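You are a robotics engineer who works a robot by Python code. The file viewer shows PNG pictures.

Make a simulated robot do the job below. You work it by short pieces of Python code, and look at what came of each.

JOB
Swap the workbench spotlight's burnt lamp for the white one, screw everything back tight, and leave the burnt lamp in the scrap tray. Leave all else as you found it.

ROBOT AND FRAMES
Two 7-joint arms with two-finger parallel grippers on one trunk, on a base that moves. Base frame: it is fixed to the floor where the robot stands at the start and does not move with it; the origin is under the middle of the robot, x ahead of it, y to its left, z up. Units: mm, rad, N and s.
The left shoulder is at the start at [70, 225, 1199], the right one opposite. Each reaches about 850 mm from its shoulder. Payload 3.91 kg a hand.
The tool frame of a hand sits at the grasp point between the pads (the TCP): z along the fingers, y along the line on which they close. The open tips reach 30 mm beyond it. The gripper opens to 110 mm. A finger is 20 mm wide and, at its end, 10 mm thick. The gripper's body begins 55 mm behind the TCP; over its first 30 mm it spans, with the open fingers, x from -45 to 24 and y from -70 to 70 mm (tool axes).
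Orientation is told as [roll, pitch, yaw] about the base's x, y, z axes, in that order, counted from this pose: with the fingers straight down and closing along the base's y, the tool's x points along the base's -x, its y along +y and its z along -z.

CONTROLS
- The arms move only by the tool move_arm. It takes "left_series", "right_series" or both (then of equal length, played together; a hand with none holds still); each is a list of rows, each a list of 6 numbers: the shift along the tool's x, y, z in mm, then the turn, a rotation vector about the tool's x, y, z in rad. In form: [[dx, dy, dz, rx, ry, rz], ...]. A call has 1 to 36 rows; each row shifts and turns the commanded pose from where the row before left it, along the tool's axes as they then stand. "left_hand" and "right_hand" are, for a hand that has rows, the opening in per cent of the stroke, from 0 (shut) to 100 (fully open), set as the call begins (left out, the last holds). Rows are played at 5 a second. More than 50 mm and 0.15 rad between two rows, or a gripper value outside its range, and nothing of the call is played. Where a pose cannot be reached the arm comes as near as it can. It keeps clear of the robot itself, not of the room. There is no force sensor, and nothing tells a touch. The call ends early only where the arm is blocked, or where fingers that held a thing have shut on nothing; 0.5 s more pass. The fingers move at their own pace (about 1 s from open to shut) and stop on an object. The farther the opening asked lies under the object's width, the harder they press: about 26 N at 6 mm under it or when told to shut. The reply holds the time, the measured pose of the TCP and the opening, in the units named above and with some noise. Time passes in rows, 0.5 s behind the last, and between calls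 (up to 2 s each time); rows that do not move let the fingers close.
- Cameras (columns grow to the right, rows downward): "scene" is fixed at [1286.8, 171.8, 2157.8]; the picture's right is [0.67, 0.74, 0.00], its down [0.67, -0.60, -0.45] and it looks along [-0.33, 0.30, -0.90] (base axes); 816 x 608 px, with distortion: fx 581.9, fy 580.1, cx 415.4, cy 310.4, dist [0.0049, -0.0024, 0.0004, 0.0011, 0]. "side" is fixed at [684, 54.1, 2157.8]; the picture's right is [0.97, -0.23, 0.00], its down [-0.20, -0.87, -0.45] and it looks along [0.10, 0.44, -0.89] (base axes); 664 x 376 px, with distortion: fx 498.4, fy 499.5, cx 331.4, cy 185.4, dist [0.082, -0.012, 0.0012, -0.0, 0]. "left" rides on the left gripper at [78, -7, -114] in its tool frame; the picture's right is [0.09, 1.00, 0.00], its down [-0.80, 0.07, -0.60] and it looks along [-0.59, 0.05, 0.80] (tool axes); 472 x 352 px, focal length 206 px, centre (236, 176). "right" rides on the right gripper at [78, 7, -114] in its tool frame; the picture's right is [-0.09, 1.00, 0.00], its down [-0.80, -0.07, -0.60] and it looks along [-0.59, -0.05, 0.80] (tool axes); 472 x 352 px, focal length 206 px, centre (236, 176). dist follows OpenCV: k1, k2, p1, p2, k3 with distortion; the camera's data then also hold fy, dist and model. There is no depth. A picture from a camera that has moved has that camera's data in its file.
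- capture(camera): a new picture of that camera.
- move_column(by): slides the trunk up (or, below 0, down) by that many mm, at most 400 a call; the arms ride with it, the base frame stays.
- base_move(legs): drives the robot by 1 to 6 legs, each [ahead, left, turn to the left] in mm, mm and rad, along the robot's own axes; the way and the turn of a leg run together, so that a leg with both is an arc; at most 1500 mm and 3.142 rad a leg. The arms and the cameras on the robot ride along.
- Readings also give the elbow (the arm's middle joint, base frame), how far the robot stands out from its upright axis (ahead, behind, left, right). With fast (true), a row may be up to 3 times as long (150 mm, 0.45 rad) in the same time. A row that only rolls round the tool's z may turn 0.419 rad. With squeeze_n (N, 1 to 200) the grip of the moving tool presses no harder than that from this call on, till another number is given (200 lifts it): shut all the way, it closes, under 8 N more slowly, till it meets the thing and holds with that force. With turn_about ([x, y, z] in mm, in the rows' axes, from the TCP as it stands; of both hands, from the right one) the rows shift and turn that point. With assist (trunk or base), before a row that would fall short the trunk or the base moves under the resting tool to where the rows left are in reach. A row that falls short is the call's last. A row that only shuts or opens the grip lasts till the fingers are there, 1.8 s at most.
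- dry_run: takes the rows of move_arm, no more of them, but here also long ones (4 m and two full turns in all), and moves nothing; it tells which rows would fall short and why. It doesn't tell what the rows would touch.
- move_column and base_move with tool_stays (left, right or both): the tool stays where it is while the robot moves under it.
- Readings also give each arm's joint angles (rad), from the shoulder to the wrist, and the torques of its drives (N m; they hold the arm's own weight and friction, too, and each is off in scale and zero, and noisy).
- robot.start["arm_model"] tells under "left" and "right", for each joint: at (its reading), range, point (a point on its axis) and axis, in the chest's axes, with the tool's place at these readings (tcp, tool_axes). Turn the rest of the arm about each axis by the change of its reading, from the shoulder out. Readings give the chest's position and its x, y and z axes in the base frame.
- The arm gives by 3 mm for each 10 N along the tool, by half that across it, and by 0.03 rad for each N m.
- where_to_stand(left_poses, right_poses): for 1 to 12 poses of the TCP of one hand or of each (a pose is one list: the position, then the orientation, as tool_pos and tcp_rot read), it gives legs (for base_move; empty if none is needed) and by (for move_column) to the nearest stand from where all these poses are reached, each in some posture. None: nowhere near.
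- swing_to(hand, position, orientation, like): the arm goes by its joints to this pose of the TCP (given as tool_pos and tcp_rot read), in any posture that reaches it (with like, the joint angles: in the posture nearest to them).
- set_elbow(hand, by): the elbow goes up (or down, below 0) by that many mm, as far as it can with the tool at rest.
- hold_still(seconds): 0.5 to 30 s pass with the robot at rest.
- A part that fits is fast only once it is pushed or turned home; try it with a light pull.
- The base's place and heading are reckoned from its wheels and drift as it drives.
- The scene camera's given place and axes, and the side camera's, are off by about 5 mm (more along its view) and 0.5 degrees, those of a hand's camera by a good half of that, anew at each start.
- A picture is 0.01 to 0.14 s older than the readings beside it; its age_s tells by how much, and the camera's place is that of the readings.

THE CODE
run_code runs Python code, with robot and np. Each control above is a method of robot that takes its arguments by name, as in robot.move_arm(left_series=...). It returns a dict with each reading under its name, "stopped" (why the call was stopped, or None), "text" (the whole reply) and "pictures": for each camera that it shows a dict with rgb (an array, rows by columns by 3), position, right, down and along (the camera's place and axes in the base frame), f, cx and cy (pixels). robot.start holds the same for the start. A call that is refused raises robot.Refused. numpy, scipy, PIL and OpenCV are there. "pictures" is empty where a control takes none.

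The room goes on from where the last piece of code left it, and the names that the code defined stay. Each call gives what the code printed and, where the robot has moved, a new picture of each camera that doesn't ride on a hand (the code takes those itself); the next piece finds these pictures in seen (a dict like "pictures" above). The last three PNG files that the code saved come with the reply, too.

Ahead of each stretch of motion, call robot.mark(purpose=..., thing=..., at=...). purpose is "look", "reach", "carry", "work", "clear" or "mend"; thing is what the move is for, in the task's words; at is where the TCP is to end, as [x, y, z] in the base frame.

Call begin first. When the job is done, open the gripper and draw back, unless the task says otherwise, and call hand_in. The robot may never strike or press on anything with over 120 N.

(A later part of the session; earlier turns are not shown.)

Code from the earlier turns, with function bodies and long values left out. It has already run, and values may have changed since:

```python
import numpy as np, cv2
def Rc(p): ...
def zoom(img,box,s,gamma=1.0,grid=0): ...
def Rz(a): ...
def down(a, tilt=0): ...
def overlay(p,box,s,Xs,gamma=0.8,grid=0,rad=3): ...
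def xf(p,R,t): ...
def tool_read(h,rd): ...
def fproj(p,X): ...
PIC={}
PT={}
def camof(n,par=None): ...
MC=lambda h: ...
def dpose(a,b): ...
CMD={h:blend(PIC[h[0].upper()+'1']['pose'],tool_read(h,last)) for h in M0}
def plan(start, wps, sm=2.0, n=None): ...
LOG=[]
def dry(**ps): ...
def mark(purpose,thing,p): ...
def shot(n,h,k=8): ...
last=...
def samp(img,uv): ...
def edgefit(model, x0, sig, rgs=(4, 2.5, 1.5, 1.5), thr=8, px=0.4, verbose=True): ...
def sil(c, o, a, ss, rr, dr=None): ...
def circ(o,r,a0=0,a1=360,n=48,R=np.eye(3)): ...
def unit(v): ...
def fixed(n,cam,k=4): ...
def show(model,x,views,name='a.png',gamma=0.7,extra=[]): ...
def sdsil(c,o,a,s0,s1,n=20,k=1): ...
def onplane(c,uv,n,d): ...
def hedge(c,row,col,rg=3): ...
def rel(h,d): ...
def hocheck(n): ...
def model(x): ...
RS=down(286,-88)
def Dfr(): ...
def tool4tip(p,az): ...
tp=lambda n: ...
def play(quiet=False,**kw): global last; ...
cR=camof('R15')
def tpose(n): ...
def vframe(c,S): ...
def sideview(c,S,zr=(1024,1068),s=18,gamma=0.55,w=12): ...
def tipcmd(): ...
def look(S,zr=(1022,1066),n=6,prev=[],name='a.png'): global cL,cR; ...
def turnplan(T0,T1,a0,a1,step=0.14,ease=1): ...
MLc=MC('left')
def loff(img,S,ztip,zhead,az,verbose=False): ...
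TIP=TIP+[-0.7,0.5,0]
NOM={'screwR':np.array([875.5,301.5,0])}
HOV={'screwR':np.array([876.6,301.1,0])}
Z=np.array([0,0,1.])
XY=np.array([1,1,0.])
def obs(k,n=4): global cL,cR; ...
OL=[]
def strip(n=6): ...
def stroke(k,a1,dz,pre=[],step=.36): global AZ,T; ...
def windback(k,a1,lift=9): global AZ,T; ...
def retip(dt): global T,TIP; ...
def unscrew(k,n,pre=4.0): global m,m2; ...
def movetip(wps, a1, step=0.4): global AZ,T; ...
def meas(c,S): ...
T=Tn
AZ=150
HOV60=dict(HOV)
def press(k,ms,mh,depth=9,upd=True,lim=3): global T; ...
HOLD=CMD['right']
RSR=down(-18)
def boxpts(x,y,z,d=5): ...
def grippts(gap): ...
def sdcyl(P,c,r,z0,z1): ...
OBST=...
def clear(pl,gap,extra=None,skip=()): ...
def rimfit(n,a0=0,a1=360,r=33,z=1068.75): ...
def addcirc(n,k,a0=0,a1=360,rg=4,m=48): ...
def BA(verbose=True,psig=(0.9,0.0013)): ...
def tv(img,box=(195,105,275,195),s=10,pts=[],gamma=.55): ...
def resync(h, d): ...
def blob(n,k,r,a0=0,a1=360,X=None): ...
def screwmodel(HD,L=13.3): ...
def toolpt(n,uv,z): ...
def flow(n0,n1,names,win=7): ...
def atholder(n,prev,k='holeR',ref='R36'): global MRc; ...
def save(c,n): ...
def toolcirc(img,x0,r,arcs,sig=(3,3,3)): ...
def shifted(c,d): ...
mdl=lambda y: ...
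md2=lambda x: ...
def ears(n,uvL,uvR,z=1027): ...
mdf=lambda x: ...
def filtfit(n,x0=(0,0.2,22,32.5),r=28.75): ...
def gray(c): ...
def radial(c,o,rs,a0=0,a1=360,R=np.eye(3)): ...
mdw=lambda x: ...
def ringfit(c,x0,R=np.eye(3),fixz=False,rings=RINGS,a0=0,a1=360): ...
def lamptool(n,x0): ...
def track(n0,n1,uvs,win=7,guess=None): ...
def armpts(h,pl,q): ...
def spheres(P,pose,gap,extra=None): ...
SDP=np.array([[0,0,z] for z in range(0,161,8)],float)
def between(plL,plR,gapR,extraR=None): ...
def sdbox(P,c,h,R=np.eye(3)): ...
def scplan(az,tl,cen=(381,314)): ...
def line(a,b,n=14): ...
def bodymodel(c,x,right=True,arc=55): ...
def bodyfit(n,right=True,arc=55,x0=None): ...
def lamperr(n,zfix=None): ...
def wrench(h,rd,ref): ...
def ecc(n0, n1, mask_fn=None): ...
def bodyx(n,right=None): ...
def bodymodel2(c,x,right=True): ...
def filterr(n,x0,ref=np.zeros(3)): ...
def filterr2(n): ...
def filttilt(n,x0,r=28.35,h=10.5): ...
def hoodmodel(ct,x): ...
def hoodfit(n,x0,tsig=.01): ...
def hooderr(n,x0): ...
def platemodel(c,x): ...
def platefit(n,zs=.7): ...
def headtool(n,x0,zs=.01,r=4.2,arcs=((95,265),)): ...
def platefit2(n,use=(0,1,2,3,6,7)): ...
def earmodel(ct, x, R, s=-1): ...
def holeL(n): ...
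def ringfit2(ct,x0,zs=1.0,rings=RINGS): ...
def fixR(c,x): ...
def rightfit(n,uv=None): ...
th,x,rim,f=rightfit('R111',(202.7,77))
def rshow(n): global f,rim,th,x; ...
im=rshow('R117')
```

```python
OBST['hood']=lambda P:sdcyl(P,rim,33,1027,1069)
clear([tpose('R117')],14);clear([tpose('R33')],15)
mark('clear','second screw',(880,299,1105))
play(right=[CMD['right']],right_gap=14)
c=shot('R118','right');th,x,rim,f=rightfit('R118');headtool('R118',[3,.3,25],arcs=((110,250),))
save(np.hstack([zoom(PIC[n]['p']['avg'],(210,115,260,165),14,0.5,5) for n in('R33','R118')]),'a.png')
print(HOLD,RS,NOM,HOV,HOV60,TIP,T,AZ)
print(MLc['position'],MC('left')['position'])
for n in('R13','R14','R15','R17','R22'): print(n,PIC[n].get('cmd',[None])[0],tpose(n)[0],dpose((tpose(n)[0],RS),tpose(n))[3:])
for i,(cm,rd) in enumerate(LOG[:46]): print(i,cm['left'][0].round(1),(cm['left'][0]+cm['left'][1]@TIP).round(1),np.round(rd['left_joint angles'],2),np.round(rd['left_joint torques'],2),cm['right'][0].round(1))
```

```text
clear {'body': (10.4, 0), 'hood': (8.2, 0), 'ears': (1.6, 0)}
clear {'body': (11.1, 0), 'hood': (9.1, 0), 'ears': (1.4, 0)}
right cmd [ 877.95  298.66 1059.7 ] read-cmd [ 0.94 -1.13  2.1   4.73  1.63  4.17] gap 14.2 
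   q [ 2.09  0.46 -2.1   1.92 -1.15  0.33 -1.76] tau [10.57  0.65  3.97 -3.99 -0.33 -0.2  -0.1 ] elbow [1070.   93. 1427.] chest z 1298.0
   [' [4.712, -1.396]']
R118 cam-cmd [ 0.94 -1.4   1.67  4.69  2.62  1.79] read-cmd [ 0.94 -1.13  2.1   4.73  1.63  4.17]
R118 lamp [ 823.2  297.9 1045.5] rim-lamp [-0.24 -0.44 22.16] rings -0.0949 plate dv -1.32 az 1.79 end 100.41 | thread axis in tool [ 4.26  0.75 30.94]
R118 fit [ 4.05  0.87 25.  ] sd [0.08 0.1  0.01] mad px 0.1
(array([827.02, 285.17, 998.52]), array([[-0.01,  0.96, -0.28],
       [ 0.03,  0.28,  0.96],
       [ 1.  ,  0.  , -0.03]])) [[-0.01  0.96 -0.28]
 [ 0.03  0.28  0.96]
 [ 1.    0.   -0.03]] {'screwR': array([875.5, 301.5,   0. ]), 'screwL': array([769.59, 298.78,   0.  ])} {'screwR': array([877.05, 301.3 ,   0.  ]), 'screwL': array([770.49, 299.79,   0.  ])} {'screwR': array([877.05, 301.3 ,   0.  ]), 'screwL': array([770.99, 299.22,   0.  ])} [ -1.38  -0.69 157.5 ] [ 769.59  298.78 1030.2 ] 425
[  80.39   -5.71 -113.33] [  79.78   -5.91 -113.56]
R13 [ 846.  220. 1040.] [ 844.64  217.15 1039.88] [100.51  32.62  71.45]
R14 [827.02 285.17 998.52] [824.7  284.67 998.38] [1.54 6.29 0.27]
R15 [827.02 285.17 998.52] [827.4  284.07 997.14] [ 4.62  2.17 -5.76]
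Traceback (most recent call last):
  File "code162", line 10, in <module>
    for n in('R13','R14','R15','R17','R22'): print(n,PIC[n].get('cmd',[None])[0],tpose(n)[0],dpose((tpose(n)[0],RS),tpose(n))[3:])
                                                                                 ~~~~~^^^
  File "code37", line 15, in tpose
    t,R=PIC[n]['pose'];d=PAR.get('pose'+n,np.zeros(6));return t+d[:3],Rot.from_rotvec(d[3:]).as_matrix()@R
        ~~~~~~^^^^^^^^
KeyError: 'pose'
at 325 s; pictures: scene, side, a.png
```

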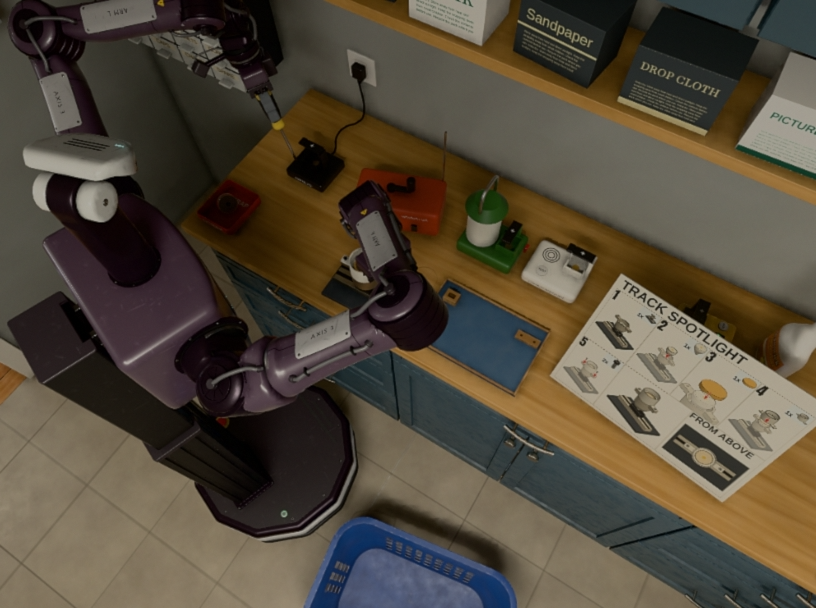

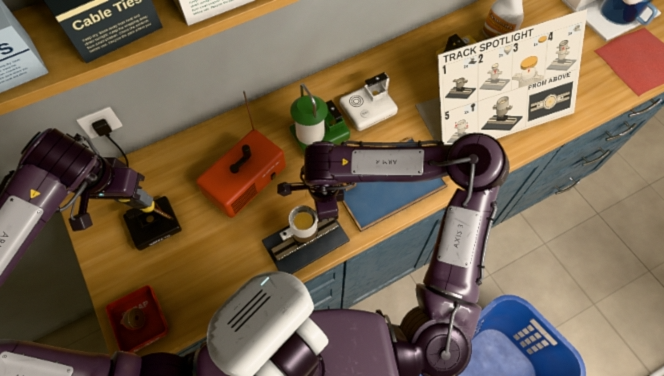

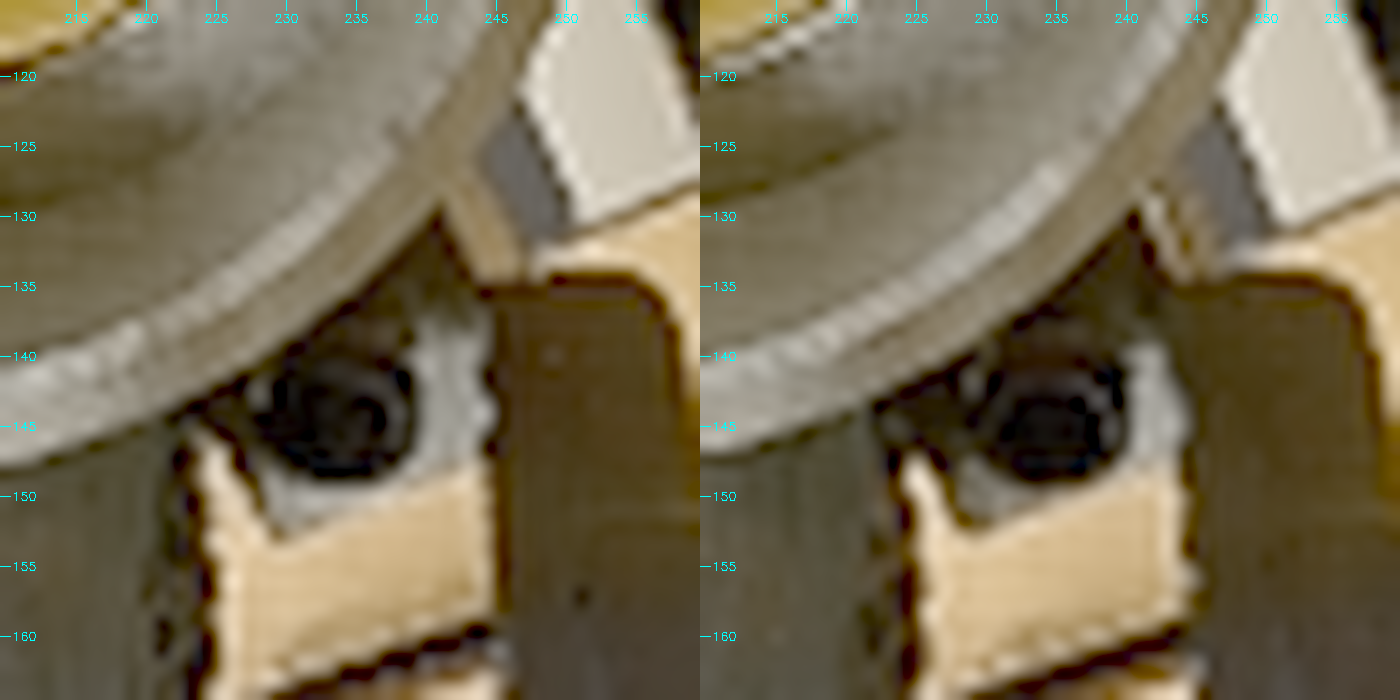

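```python
for i,(cm,rd) in enumerate(LOG[:46]):
    if i<12: continue
    R=cm['left'][1];print(i,(cm['left'][0]+R@TIP).round(1),round(np.degrees(np.arctan2(-R[1,0],-R[0,0]))),np.round(rd['left_joint angles'],2),np.round(rd['left_joint torques'],2),cm['right'][0].round(1),dpose(cm['left'],tool_read('left',rd)).round(1))
for i,(a,b) in enumerate(OL):
    k='screwR' if i<12 else 'screwL';print(i,k,end=' ');meas(a,PT[k])
```

```text
12 [ 872.8  301.6 1045.5] 115 [ 2.57 -0.21 -2.26  1.51 -0.64  1.03 -2.07] [ 9.55  5.82  3.21 -5.28  0.09  0.03 -0.02] [827.  285.2 998.5] [ 0.3 -0.  -0.9  0.6  5.6  1.9]
13 [ 872.8  301.6 1045.5] 115 [ 2.57 -0.21 -2.25  1.51 -0.64  1.03 -2.07] [ 9.4   5.86  3.32 -5.06  0.14 -0.08 -0.06] [827.  285.2 998.5] [ 0.5  0.4 -0.8  0.6  5.6  1.9]
14 [ 874.2  303.1 1037. ] 85 [ 2.6  -0.24 -2.31  1.54 -0.51  1.02 -2.51] [ 9.55  6.33  2.7  -5.3   0.07  0.03 -0.09] [827.  285.2 998.5] [-0.2  0.4  0.2  1.8 -0.3  1.5]
15 [ 873.7  302.9 1031. ] 85 [ 2.6  -0.24 -2.31  1.54 -0.51  1.01 -2.51] [ 8.95  5.63  2.55 -5.09  0.13 -0.3  -0.02] [827.  285.2 998.5] [ 0.8  0.3  1.1 -0.   1.9  1.5]
16 [ 874.   299.1 1028. ] 180 [ 2.35 -0.14 -2.03  1.43 -1.1   0.86 -1.22] [ 7.94  3.99  4.04 -3.07  0.1  -0.51 -0.01] [827.  285.2 998.5] [ 0.  -0.6  4.1 -1.9  4.8 -5.4]
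17 [ 874.6  303.5 1028.5] 60 [ 2.25 -0.12 -1.9   1.38 -1.31  0.74  2.87] [ 8.62  2.87  4.43 -2.64  0.04 -0.11 -0.1 ] [827.  285.2 998.5] [ 0.2 -0.   2.9 -5.2 -0.6  2.8]
18 [ 874.4  303.4 1037.5] 60 [ 2.62 -0.24 -2.33  1.54 -0.47  1.03 -2.92] [ 9.14  6.12  2.47 -5.31  0.03  0.05  0.  ] [827.  285.2 998.5] [-0.3  0.9 -1.  -0.3  5.8  1.8]
19 [ 875.9  302.6 1029. ] 60 [ 2.61 -0.25 -2.33  1.54 -0.47  1.02 -2.91] [ 6.87  4.63  2.28 -3.84  0.4  -0.1  -0.08] [827.  285.2 998.5] [-0.5 -0.6  2.5  0.2  4.4  4.8]
20 [ 874.6  303.  1029.7] 60 [ 2.25 -0.12 -1.9   1.37 -1.31  0.75  2.86] [ 8.04  3.17  4.86 -2.36 -0.07 -0.34 -0.03] [827.  285.2 998.5] [ 1.2 -0.7  1.8 -7.8 -1.4  1.9]
21 [ 875.7  302.6 1038.7] 60 [ 2.64 -0.25 -2.34  1.55 -0.42  1.03 -2.89] [ 8.94  6.35  2.3  -5.36  0.01 -0.18 -0.03] [827.  285.2 998.5] [-0.8 -1.3 -1.9  3.8  4.6 -4.2]
22 [ 874.6  303.  1030.1] 60 [ 2.25 -0.11 -1.89  1.38 -1.32  0.73  2.86] [ 7.67  3.06  4.68 -2.05  0.05 -0.18 -0.02] [827.  285.2 998.5] [-0.7 -0.3  2.9 -3.2 -7.5  1.8]
23 [ 876.5  302.4 1039.4] 60 [ 2.62 -0.24 -2.32  1.54 -0.48  1.03 -2.92] [ 9.57  6.07  2.5  -5.15  0.11  0.05 -0.01] [827.  285.2 998.5] [-0.5 -2.1 -3.1 -2.9  5.  -1.2]
24 [ 874.6  303.  1030.8] 60 [ 2.28 -0.13 -1.93  1.38 -1.27  0.77  2.88] [ 6.72  3.21  3.44 -1.86  0.11 -0.24 -0.02] [827.  285.2 998.5] [ 0.2 -1.2  3.4 -3.7 -0.3 -3.2]
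25 [ 876.5  303.1 1040.1] 60 [ 2.61 -0.24 -2.32  1.54 -0.48  1.02 -2.93] [ 9.53  6.63  2.84 -5.15  0.22 -0.19 -0.04] [827.  285.2 998.5] [ 0.3 -1.6 -2.5  1.6 -1.1 -5.2]
26 [ 874.6  303.  1034. ] 60 [ 2.28 -0.13 -1.92  1.39 -1.28  0.77  2.88] [ 8.07  3.71  4.59 -2.5  -0.08 -0.34 -0.05] [827.  285.2 998.5] [ 0.7 -0.4  1.4 -2.9 -3.1 -0.2]
27 [ 875.8  303.  1043.3] 60 [ 2.63 -0.25 -2.34  1.54 -0.44  1.04 -2.9 ] [ 9.52  6.16  2.22 -5.13  0.08  0.02 -0.01] [827.  285.2 998.5] [-0.2 -1.3 -3.2  0.7  5.2 -3.2]
28 [ 874.6  303.  1035.3] 60 [ 2.27 -0.13 -1.92  1.37 -1.3   0.77  2.87] [ 9.2   3.61  5.81 -3.26  0.2   0.13 -0.06] [827.  285.2 998.5] [ 2.1 -1.6  1.2 -3.5  1.9  4.8]
29 [ 874.6  303.  1047.3] 60 [ 2.29 -0.12 -1.91  1.37 -1.31  0.79  2.85] [10.51  4.78  7.05 -3.75  0.19 -0.07 -0.06] [827.  285.2 998.5] [ 0.2 -2.1 -2.8 -3.6  5.3  0.8]
30 [ 772.2  298.8 1041. ] 60 [ 2.74  0.04 -2.33  1.91 -0.55  0.91 -3.01] [ 7.9   4.09  3.55 -4.97  0.04  0.01  0.  ] [827.  285.2 998.5] [ 0.6 -2.5 -2.1  0.8  2.9  0.8]
31 [ 771.5  299.8 1028.7] 60 [ 2.73  0.03 -2.35  1.91 -0.52  0.9  -3.  ] [ 5.09  2.24  1.69 -2.26  0.3  -0.61 -0.02] [827.  285.2 998.5] [ 0.8 -2.   4.5 -1.   3.8  2.8]
32 [ 771.   299.8 1029.7] 60 [ 2.31  0.23 -1.88  1.82 -1.27  0.68  2.95] [ 7.78  0.92  5.51 -2.31  0.45 -0.63 -0.03] [827.  285.2 998.5] [-0.1 -2.6  2.5 -8.8  0.3 -3.1]
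33 [ 771.7  299.5 1039.3] 60 [ 2.74  0.03 -2.35  1.9  -0.51  0.92 -3.01] [ 8.26  3.6   3.21 -4.56  0.11  0.   -0.05] [827.  285.2 998.5] [ 0.3  0.7 -1.5 -1.   3.9 -3.2]
34 [ 771.   299.8 1029.3] 60 [ 2.31  0.23 -1.88  1.81 -1.27  0.68  2.94] [ 6.96  1.34  5.05 -2.44  0.34 -0.58 -0.01] [827.  285.2 998.5] [ 0.3 -1.6  3.6 -6.1  1.  -6.2]
35 [ 771.   298.5 1038.6] 60 [ 2.74  0.04 -2.34  1.91 -0.53  0.91 -3.01] [ 7.86  4.11  3.47 -5.    0.05  0.04 -0.01] [827.  285.2 998.5] [ 1.2 -1.7 -1.   1.9  6.8  2.8]
36 [ 771.   299.8 1029.8] 60 [ 2.31  0.22 -1.88  1.8  -1.28  0.68  2.94] [ 8.03  1.37  5.67 -2.43  0.61 -0.7  -0.03] [827.  285.2 998.5] [ 1.6 -1.1  2.7 -4.9  5.  -1.2]
37 [ 771.4  298.8 1039.1] 60 [ 2.74  0.04 -2.34  1.91 -0.52  0.91 -3.  ] [ 8.55  4.09  3.62 -4.79  0.16 -0.14 -0.01] [827.  285.2 998.5] [ 2.1 -0.3 -1.   1.  -0.7 -2.2]
38 [ 771.   299.8 1029.8] 60 [ 2.31  0.22 -1.88  1.81 -1.28  0.68  2.94] [ 7.53  1.7   6.03 -2.51  0.57 -0.52 -0.03] [827.  285.2 998.5] [ 2.5 -1.9  4.6 -5.3  6.4 -5.2]
39 [ 771.   298.3 1039.1] 60 [ 2.74  0.05 -2.33  1.91 -0.54  0.91 -3.01] [ 7.78  3.23  3.29 -4.8   0.11  0.04 -0.11] [827.  285.2 998.5] [ 0.9 -1.8  0.9  1.4 -2.1 -2.2]
40 [ 771.   299.8 1031.1] 65 [ 2.28  0.23 -1.85  1.8  -1.32  0.66  3.01] [ 8.61  2.12  7.04 -3.16  0.26 -0.53 -0.07] [827.  285.2 998.5] [ 1.4 -2.2  4.4 -6.7  4.1  0.5]
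41 [ 770.5  299.8 1041.4] -115 [ 2.63  0.14 -2.19  1.89 -0.8   0.85  0.09] [ 9.02  3.46  5.54 -4.46  0.07 -0.21 -0.06] [827.  285.2 998.5] [ 1.2 -0.7  0.3 -1.1  0.7 -1.8]
42 [ 768.2  297.8 1030. ] -115 [ 2.57  0.16 -2.15  1.9  -0.87  0.81  0.07] [ 7.38  1.64  4.04 -2.99  0.08 -0.31 -0.07] [827.  285.2 998.5] [ 2.2 -0.7  4.1 -0.6 -0.7  2.1]
43 [ 769.6  298.8 1030.2] 65 [ 2.28  0.24 -1.85  1.8  -1.32  0.66  3.01] [ 8.15  1.91  6.27 -2.45  0.06 -0.54 -0.02] [827.  285.2 998.5] [ 1.7 -0.8  4.7 -6.5 -0.4 -0.4]
44 [ 560.  320. 1075.] 56 [ 2.9   1.19 -2.31  2.28 -1.46  0.72  2.34] [ 5.21 -5.23  7.69 -3.11  0.63 -0.06 -0.01] [ 905.  225. 1060.] [ 0.7 -2.   1.3 -4.7  2.2  0.5]
45 [ 560.  320. 1075.] 56 [ 2.91  1.19 -2.31  2.29 -1.46  0.73  2.34] [ 5.29 -5.06  7.41 -3.5   0.45 -0.11 -0.1 ] [ 877.5  300.6 1090. ] [ 0.4 -1.6  1.  -4.7  2.2  0.5]
0 screwR junction z 1048.60  bit centre -0.45  highlight z 1034.25
1 screwR junction z 1052.85  bit centre -1.55  highlight z 1034.65
2 screwR junction z 1049.40  bit centre -0.40  highlight z 1035.15
3 screwR junction z 1052.60  bit centre -0.30  highlight z 1035.15
4 screwR junction z 1050.25  bit centre -0.30  highlight z 1035.70
5 screwR junction z 1053.30  bit centre 0.70  highlight z 1035.80
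6 screwR junction z 1051.10  bit centre -0.35  highlight z 1036.75
7 screwR junction z 1056.00  bit centre -0.80  highlight z 1036.75
8 screwR junction z 1051.15  bit centre -0.45  highlight z 1036.70
9 screwR junction z 1060.70  bit centre -1.15  highlight z 1036.70
10 screwR junction z 1045.60  bit centre -3.00  highlight z 1032.35
11 screwR junction z 1045.55  bit centre -3.00  highlight z 1032.30
12 screwL junction z 1047.90  bit centre 0.20  highlight z 1033.55
13 screwL junction z 1054.20  bit centre 1.70  highlight z 1033.55
14 screwL junction z 1048.75  bit centre 0.30  highlight z 1034.30
15 screwL junction z 1053.90  bit centre -0.35  highlight z 1034.30
16 screwL junction z 1049.45  bit centre 0.10  highlight z 1035.20
17 screwL junction z 1055.05  bit centre 1.00  highlight z 1035.25
18 screwL junction z 1050.30  bit centre 0.20  highlight z 1036.15
19 screwL junction z 1054.55  bit centre -0.65  highlight z 1036.15
20 screwL junction z 1051.10  bit centre 0.40  highlight z 1036.85
21 screwL junction z 1058.95  bit centre 3.45  highlight z 1036.80
22 screwL junction z 1051.20  bit centre 0.40  highlight z 1036.85
23 screwL junction z 1051.25  bit centre 0.65  highlight z 1036.85
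at 325 s; pictures: none, as the robot has not moved
```

```python
# re-derive the screwdriver tip with the refined left-camera mount
tp_old=TIP+[-0.45,0.57,0];uvt=fproj(MLc,tp_old)[0];MLold=MLc;MLc=MC('left');TIP=onplane(MLc,uvt,[0,0,1],157.5);print('tip px',uvt,'TIP',TIP)
print('tip drift in the picture since unscrewing',track('L52','L106',[(235.5,112),(235.5,130)],6)-[(235.5,112),(235.5,130)])
p0=CMD['right'][0];HOLD=(np.array([826.4,285.5,998.]),RS);b=(HOLD[0]-66*RS[:,2]+Z*2,RS)
plR1=plan(CMD['right'],[(p0+[0,0,12],RSR,5),((882,298,1102),RSR,16)],1.2)
plR2=plan(plR1[-1],[((905,290,1107),down(330,-22)),((905,225,1060),down(305,-68)),b,(HOLD[0]-48*RS[:,2],RS,14)],2)
T1=PT['screwL']*XY+[-1,1.3,1047]
mid=tool4tip((690,335,1105),418)
plL2=plan(CMD['left'],[mid+(22,.06),tool4tip(T1+[-6,2,38],420)+(22,),tool4tip(T1,420)+(12,)],2)
print(len(plR1),len(plR2),len(plL2));clear(plR1,14);clear(plR2,86);clear(plL2,29,SDP[:-1]+[0,0,5.5]);between(plL2,plR2,86);dry(left=[CMD['left']]*len(plR1)+plL2,right=plR1+plR2)
```

```text
tip px [235.44 101.34] TIP [ -1.42  -0.17 157.5 ]
tip drift in the picture since unscrewing [[-25.57 -23.69]
 [ -0.7    0.04]]
6 17 18
clear {'body': (10.3, 0), 'hood': (8.0, 1), 'ears': (0.5, 0)}
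clear {'body': (19.8, 16), 'hood': (19.6, 0), 'ears': (11.3, 16), 'track': (38.6, 16)}
clear {'body': (28.8, 17), 'hood': (20.3, 17), 'ears': (16.0, 17)}
between [238. 235. 231. 230. 225. 221. 218. 217. 205. 188. 167. 139. 112.  95.  81.  68.  60.  57.]
ik err 0.8 0.0 qL end [ 2.32  0.24 -1.86  1.79 -1.32  0.69  2.91] qR min/max [ 0.15  0.51 -2.04  1.91 -1.21 -0.01 -2.63] [ 2.14  1.64 -1.16  2.43  0.84  0.41 -1.76]
right arm links {'body': 114, 'hood': 114, 'plate': 106, 'bench': 85}
dry 24 every row is in reach
at 325 s; pictures: scene, side
```

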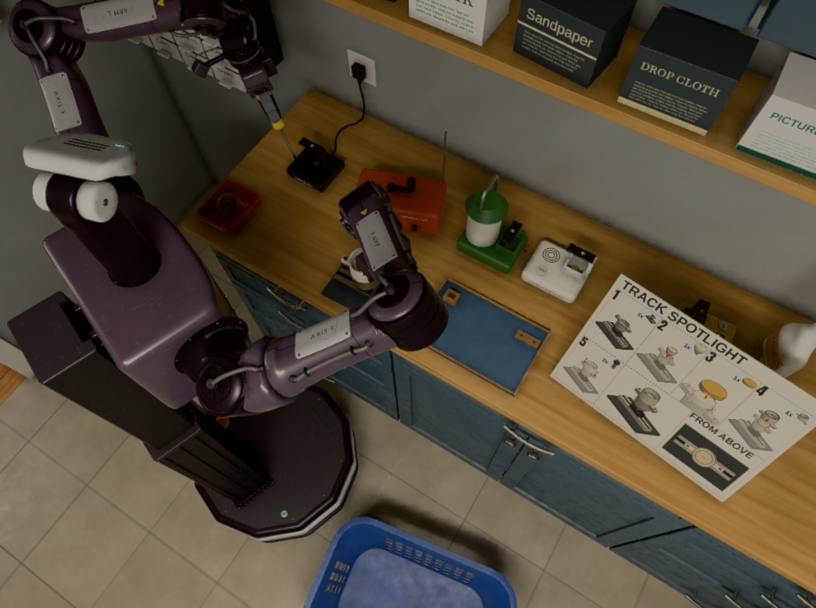

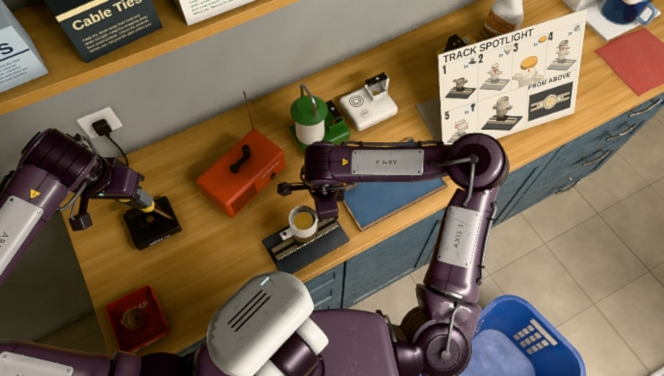

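```python
play(right=plR1,quiet=True)
mark('reach','spotlight body to steady it, screwdriver to the left screw',HOLD[0])
play(left=plL2,right=plR2,right_gap=86,squeeze_n=200);T=T1;AZ=420
c=shot('R119','right');cl=shot('L119','left')
def sidemodel(c,x):
    o=np.array([x[0],x[1],0]);dz=x[2];R=Rz(2.05)
    L=sil(c,o,Z,np.linspace(1036,1064,16)+dz,np.full(16,33.))+[(c,circ(o+Z*(1027+dz),33,245,325,24)),(c,circ(o+Z*(993+dz),33,250,320,20))]
    return L
def sidefit(n):
    k=camof(n);x=edgefit(lambda x:sidemodel(k,x),[822.7,298.7,0],[3,3,3],rgs=(5,2.5,1.5,1.2),thr=4,verbose=False);p,R=tpose(n);a=R.T@(np.array([x[0],x[1],998+x[2]])-p);print(n,x,'body axis in tool',a);return x,a
sidefit('R14');sidefit('R15');x,a=sidefit('R119')
save(overlay(c,(110,10,360,200),6,[X for _,X in sidemodel(c,x)],0.7,20),'a.png')
```

```text
left cmd [ 770.4   298.6  1204.51] read-cmd [ 2.2  -0.76  0.79 -2.13 -4.58 -4.14] gap 28.9 
   q [ 2.42  0.22 -1.95  1.82 -1.18  0.76  2.97] tau [ 9.71  2.13  7.37 -3.99  0.1   0.03 -0.08] elbow [ 474.  257. 1517.] chest z 1299.4
right cmd [839.62 239.39 999.68] read-cmd [-0.55 -2.02  0.62 -0.96  0.13  4.56] gap 86.7 
   q [ 0.77  1.02 -2.12  2.18  1.13 -0.07 -2.53] tau [ 5.05  4.66  2.23  7.77  1.31  0.55 -0.05] elbow [1147.  -73. 1169.] chest z 1299.4
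   [' [6.283, 0.0]', ' [5.585, -0.524]']
R119 cam-cmd [-0.7  -0.71  0.73  1.49  2.3   4.48] read-cmd [-0.55 -2.02  0.62 -0.96  0.13  4.56]
L119 cam-cmd [ 1.46 -0.53  0.81 -1.28 -4.53 -2.5 ] read-cmd [ 2.2  -0.76  0.79 -2.13 -4.58 -4.14]
R14 [822.34 300.9    0.77] body axis in tool [ 0.92  2.21 16.23]
R15 [823.29 299.24  -0.6 ] body axis in tool [ 0.73  0.14 15.7 ]
R119 [821.29 300.1    0.36] body axis in tool [ 0.22  0.38 64.58]
at 332 s; pictures: scene, side, a.png
```

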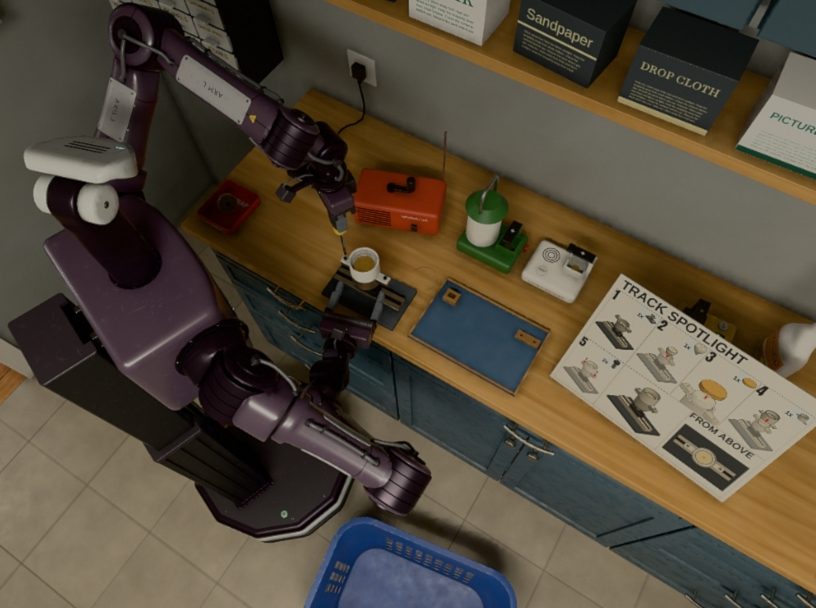

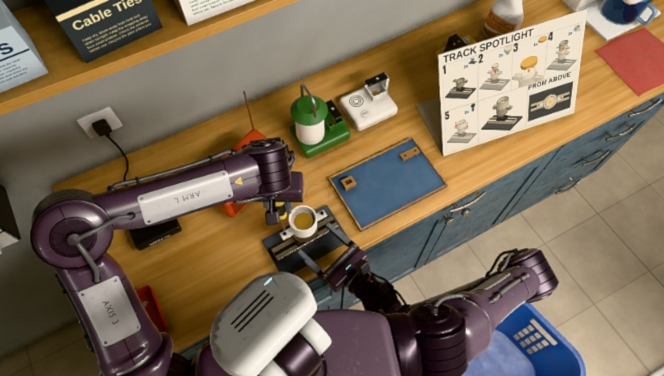

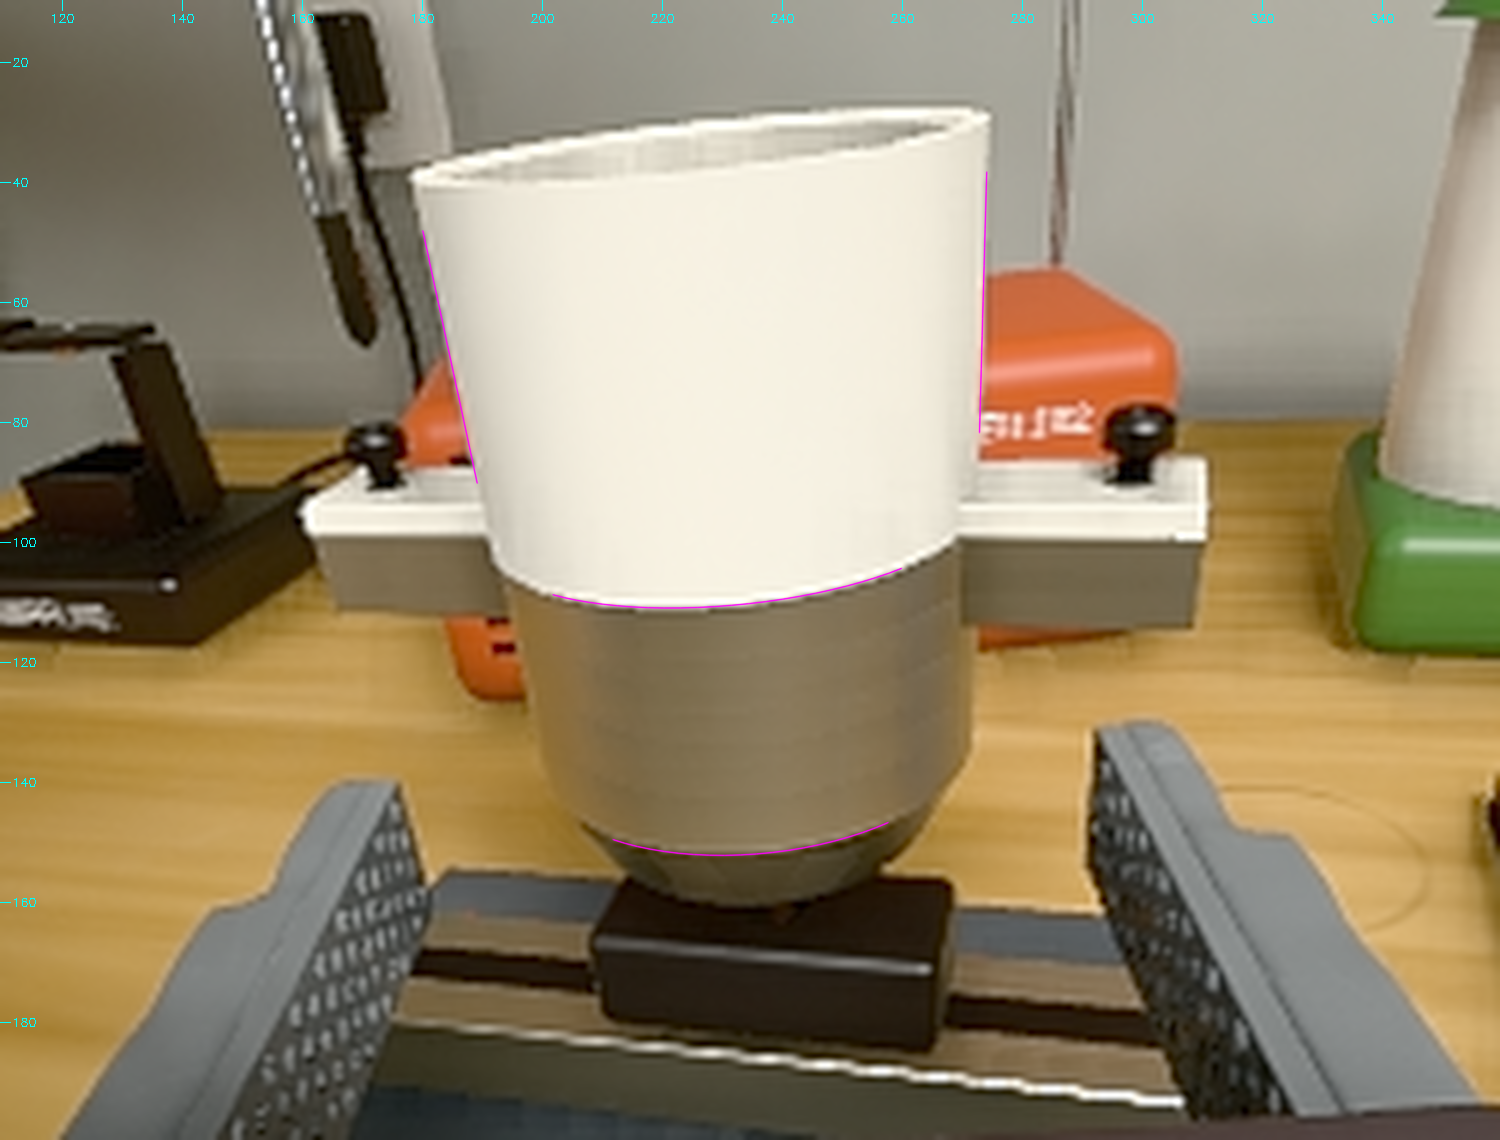

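```python
import inspect
import linecache
tg=rel('right',[-0.3,0.15,48.6]);print(tg[0],HOLD[0])
mark('reach','spotlight body (to steady it)',tg[0])
play(right=plan(CMD['right'],[tg+(14,)]))
cR_old=cR
c=shot('R120','right');x,a=sidefit('R120')
```

```text
[826.38 286.11 997.68] [826.4 285.5 998. ]
right cmd [826.38 286.11 997.68] read-cmd [ 0.99 -0.22  1.32 -1.    0.27  5.55] gap 86.7 
   q [ 0.81  0.91 -2.04  2.09  1.06 -0.18 -2.47] tau [ 6.32  3.77  2.85  7.58  1.4   0.42 -0.1 ] elbow [1135.  -43. 1155.] chest z 1299.4
   [' [5.585, -0.524]']
R120 cam-cmd [0.23 0.86 2.61 1.75 3.71 5.72] read-cmd [ 0.99 -0.22  1.32 -1.    0.27  5.55]
R120 [822.11 300.57   0.41] body axis in tool [-0.73 -0.71 14.97]
at 333 s; pictures: scene, side
```

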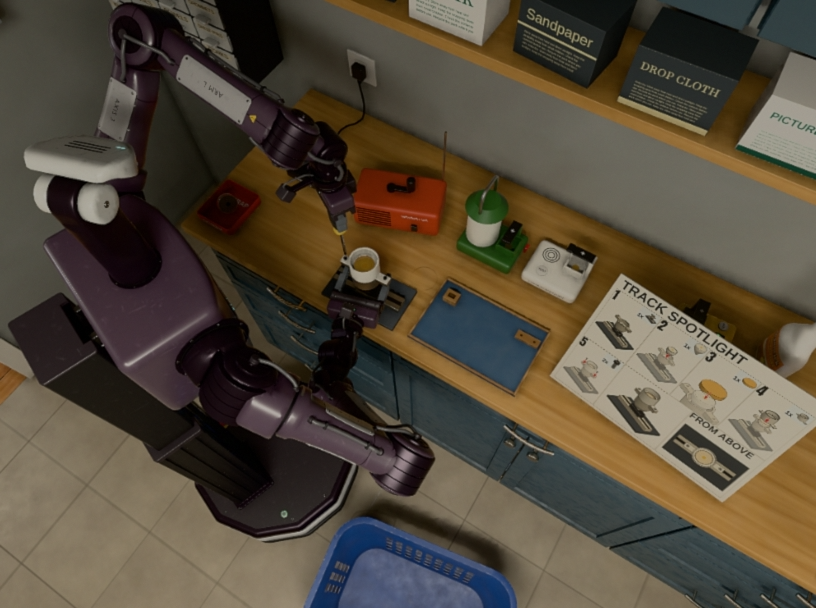

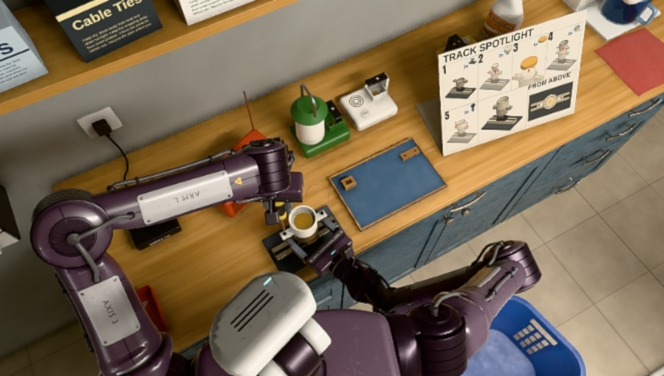

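```python
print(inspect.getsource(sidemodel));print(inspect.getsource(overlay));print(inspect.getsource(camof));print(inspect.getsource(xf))
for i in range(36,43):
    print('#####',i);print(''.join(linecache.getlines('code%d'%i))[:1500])
from PIL import Image
im=np.hstack([cR_old['avg'],c['avg']]);im=(255*(np.clip(im,0,255)/255)**.6).astype(np.uint8)
save(cv2.resize(im,None,fx=2,fy=2,interpolation=cv2.INTER_CUBIC),'a.png')
```

```text
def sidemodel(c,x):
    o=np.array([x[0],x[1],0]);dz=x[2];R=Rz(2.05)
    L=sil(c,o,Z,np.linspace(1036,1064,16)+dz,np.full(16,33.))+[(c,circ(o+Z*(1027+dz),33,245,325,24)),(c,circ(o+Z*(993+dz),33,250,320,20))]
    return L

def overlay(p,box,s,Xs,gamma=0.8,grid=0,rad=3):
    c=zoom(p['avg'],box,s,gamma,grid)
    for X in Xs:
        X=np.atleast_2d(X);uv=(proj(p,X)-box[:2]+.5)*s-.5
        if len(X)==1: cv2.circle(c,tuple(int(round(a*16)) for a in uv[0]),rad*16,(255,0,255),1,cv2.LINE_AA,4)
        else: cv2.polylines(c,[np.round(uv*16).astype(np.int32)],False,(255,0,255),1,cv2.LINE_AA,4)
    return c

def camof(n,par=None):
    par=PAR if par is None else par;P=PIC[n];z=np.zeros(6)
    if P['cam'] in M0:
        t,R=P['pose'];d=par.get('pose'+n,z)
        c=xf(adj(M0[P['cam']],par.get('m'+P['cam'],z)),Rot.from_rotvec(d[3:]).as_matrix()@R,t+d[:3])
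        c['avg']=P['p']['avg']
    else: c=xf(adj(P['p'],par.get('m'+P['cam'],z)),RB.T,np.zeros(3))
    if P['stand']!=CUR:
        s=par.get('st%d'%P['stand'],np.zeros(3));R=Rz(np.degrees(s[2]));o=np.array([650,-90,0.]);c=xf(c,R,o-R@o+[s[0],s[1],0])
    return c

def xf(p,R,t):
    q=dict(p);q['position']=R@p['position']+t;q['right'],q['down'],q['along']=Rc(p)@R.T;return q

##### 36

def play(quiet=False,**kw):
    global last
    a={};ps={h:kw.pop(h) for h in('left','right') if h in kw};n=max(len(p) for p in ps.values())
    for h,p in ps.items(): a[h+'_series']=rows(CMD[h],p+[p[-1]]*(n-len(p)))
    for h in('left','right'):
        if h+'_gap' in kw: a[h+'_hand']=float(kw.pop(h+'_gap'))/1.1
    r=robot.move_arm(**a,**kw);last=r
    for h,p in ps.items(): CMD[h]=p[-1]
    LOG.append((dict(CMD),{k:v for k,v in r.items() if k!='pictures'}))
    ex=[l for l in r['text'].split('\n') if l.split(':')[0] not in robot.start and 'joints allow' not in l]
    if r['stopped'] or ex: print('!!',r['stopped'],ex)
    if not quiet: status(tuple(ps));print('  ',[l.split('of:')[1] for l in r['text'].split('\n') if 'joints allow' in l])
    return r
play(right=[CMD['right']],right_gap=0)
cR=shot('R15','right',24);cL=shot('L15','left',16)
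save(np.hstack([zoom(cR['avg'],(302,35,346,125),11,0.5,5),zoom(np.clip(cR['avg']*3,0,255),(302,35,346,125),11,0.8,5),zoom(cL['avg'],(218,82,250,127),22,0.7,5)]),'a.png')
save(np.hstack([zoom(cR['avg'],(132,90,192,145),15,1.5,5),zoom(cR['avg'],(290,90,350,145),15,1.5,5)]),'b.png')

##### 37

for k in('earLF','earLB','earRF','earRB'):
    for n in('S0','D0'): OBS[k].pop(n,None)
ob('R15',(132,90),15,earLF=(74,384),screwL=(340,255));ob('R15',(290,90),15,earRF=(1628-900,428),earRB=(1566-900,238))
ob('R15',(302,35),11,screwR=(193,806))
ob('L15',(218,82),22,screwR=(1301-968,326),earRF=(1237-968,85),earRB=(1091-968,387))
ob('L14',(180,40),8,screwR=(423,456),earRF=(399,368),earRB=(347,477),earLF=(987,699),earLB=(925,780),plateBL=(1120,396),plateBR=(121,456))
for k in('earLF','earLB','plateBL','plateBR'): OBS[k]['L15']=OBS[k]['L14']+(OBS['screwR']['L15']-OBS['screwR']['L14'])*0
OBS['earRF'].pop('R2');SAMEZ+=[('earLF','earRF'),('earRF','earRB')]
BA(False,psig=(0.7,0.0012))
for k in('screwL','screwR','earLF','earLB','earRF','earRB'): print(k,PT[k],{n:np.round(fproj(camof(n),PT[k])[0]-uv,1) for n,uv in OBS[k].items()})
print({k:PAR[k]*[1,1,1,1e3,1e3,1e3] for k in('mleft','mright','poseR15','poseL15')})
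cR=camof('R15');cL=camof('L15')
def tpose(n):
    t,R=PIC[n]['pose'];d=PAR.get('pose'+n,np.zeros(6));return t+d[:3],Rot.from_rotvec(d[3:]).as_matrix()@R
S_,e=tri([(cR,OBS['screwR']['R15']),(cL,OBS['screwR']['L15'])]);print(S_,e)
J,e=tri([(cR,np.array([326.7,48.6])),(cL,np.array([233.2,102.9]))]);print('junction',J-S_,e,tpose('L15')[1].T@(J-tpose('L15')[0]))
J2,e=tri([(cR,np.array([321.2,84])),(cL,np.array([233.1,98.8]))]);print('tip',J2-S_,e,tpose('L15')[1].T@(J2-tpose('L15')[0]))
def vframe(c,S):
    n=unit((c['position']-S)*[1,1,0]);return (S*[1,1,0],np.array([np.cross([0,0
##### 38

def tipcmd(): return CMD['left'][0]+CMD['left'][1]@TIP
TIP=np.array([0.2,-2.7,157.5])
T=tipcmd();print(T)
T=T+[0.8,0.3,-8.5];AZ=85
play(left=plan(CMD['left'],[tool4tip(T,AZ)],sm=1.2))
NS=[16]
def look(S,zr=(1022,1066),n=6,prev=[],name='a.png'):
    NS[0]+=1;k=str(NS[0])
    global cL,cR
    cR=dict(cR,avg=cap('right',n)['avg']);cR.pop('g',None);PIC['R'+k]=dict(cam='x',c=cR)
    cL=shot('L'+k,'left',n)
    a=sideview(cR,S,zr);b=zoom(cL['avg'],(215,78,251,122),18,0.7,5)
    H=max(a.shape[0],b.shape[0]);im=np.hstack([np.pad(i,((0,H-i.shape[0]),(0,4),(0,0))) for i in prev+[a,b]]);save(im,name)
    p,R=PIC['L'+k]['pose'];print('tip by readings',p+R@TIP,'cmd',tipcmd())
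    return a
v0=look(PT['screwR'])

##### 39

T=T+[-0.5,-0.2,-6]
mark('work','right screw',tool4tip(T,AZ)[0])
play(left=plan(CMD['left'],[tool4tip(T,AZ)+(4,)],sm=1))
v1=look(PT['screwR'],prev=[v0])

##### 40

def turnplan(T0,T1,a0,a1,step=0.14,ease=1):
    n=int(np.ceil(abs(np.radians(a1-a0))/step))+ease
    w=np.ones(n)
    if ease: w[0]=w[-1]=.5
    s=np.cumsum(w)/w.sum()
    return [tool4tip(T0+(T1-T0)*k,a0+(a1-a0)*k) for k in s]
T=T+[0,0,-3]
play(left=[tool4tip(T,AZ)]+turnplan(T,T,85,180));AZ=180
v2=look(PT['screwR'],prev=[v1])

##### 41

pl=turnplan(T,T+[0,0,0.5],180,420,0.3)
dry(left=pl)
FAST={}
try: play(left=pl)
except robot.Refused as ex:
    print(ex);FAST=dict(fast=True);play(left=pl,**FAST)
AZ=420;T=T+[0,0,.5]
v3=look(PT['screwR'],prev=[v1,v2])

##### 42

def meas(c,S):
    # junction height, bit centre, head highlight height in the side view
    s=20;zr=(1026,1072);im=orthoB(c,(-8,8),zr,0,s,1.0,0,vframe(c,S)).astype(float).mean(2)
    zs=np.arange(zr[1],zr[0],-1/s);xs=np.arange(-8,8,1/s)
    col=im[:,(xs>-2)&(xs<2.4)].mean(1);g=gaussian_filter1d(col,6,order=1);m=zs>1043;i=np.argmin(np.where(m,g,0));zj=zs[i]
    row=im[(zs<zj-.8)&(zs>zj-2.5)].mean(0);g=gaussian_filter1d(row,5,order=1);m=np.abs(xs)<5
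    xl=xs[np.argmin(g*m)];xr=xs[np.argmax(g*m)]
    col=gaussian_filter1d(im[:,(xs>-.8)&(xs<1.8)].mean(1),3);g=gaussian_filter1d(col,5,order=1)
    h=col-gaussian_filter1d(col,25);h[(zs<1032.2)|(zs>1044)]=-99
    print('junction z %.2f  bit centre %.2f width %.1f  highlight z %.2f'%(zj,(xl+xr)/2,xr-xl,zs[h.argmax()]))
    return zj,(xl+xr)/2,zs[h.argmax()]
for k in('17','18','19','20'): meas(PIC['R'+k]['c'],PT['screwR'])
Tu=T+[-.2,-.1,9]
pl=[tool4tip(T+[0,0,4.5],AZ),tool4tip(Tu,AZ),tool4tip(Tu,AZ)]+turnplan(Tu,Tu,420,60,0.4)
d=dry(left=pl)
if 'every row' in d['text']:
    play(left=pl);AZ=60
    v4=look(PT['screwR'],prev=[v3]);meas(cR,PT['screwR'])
at 333 s; pictures: a.png
```

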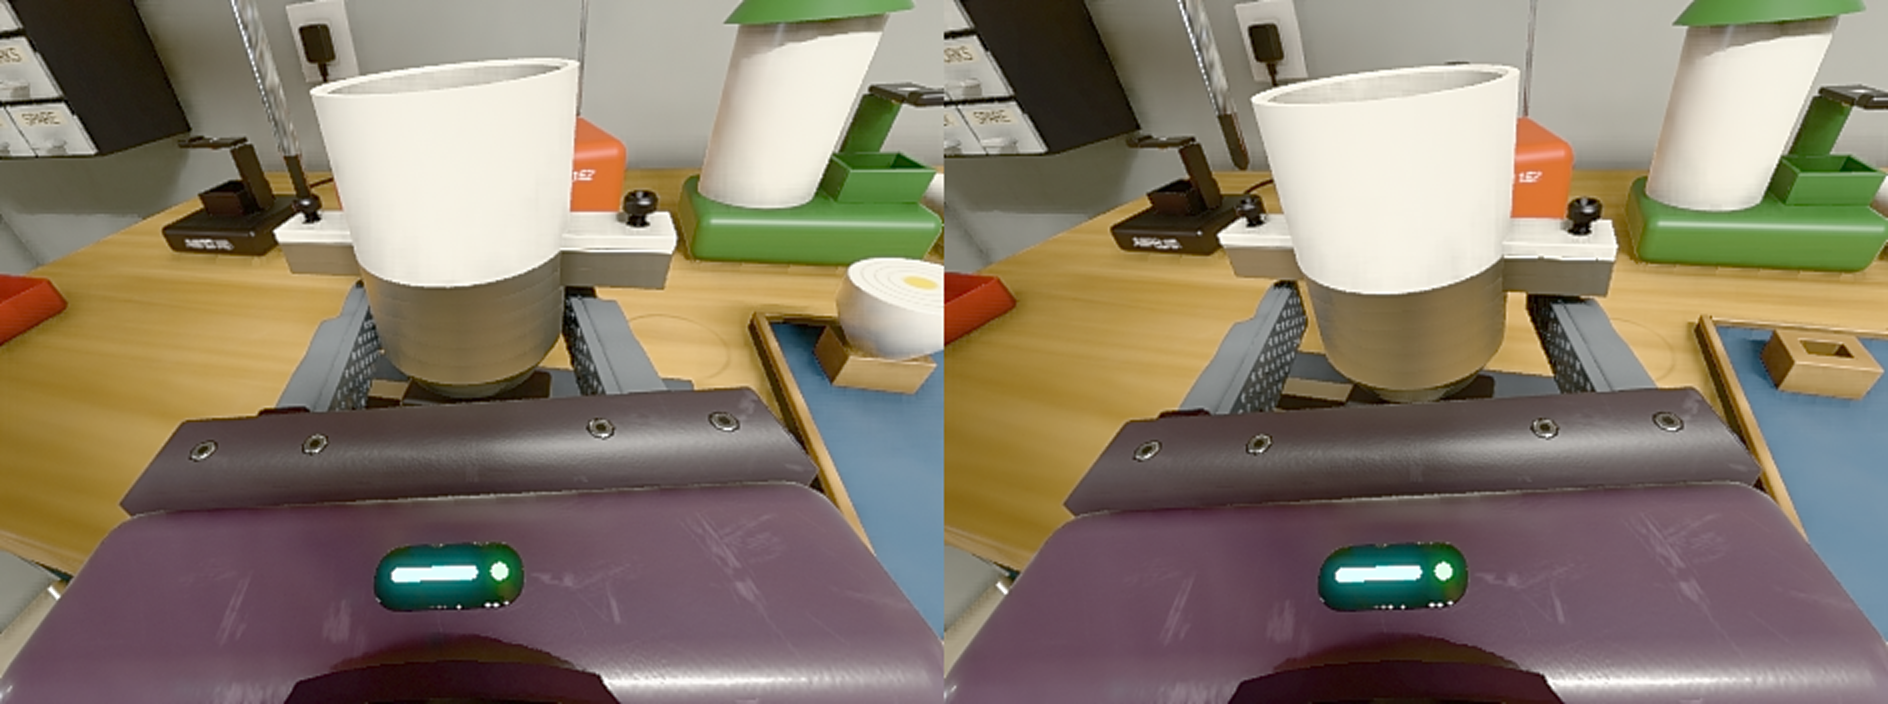

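```python
tg=rel('right',[-0.7,-0.5,-0.2])
mark('reach','spotlight body (to steady it)',tg[0])
play(right=[tg],right_gap=0,squeeze_n=200)
if last['right_finger_gap']>67: play(right=[tg])
c=shot('R121','right',24);x,a=sidefit('R121')
im=np.hstack([cR_old['avg'],c['avg']]);im=(255*(np.clip(im,0,255)/255)**.6).astype(np.uint8)
save(cv2.resize(im,None,fx=2,fy=2,interpolation=cv2.INTER_CUBIC),'a.png')
print({k:PT[k] for k in('screwL','screwR','earLF','earLB','earRF','earRB')})
```

```text
right cmd [825.96 285.75 996.99] read-cmd [ 1.24 -1.49  1.51 -1.52  2.46  4.52] gap 65.3 
   q [ 0.8   0.91 -2.04  2.09  1.06 -0.18 -2.47] tau [ 4.98  3.02  2.15  6.85  0.66  0.29 -0.05] elbow [1136.  -42. 1158.] chest z 1299.4
   [' [5.585, -0.524]']
R121 cam-cmd [-0.02 -0.34  2.51  2.65  3.92  6.39] read-cmd [ 1.24 -1.49  1.51 -1.52  2.46  4.52]
R121 [821.74 299.98   0.34] body axis in tool [-0.13 -0.38 15.9 ]
{'screwL': array([ 771.45,  297.36, 1032.6 ]), 'screwR': array([ 875.09,  301.06, 1032.37]), 'earLF': array([ 762.78,  287.8 , 1030.05]), 'earLB': array([ 761.77,  306.02, 1029.48]), 'earRF': array([ 884.46,  292.7 , 1030.09]), 'earRB': array([ 883.85,  310.4 , 1030.25])}
at 335 s; pictures: scene, side, a.png
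```

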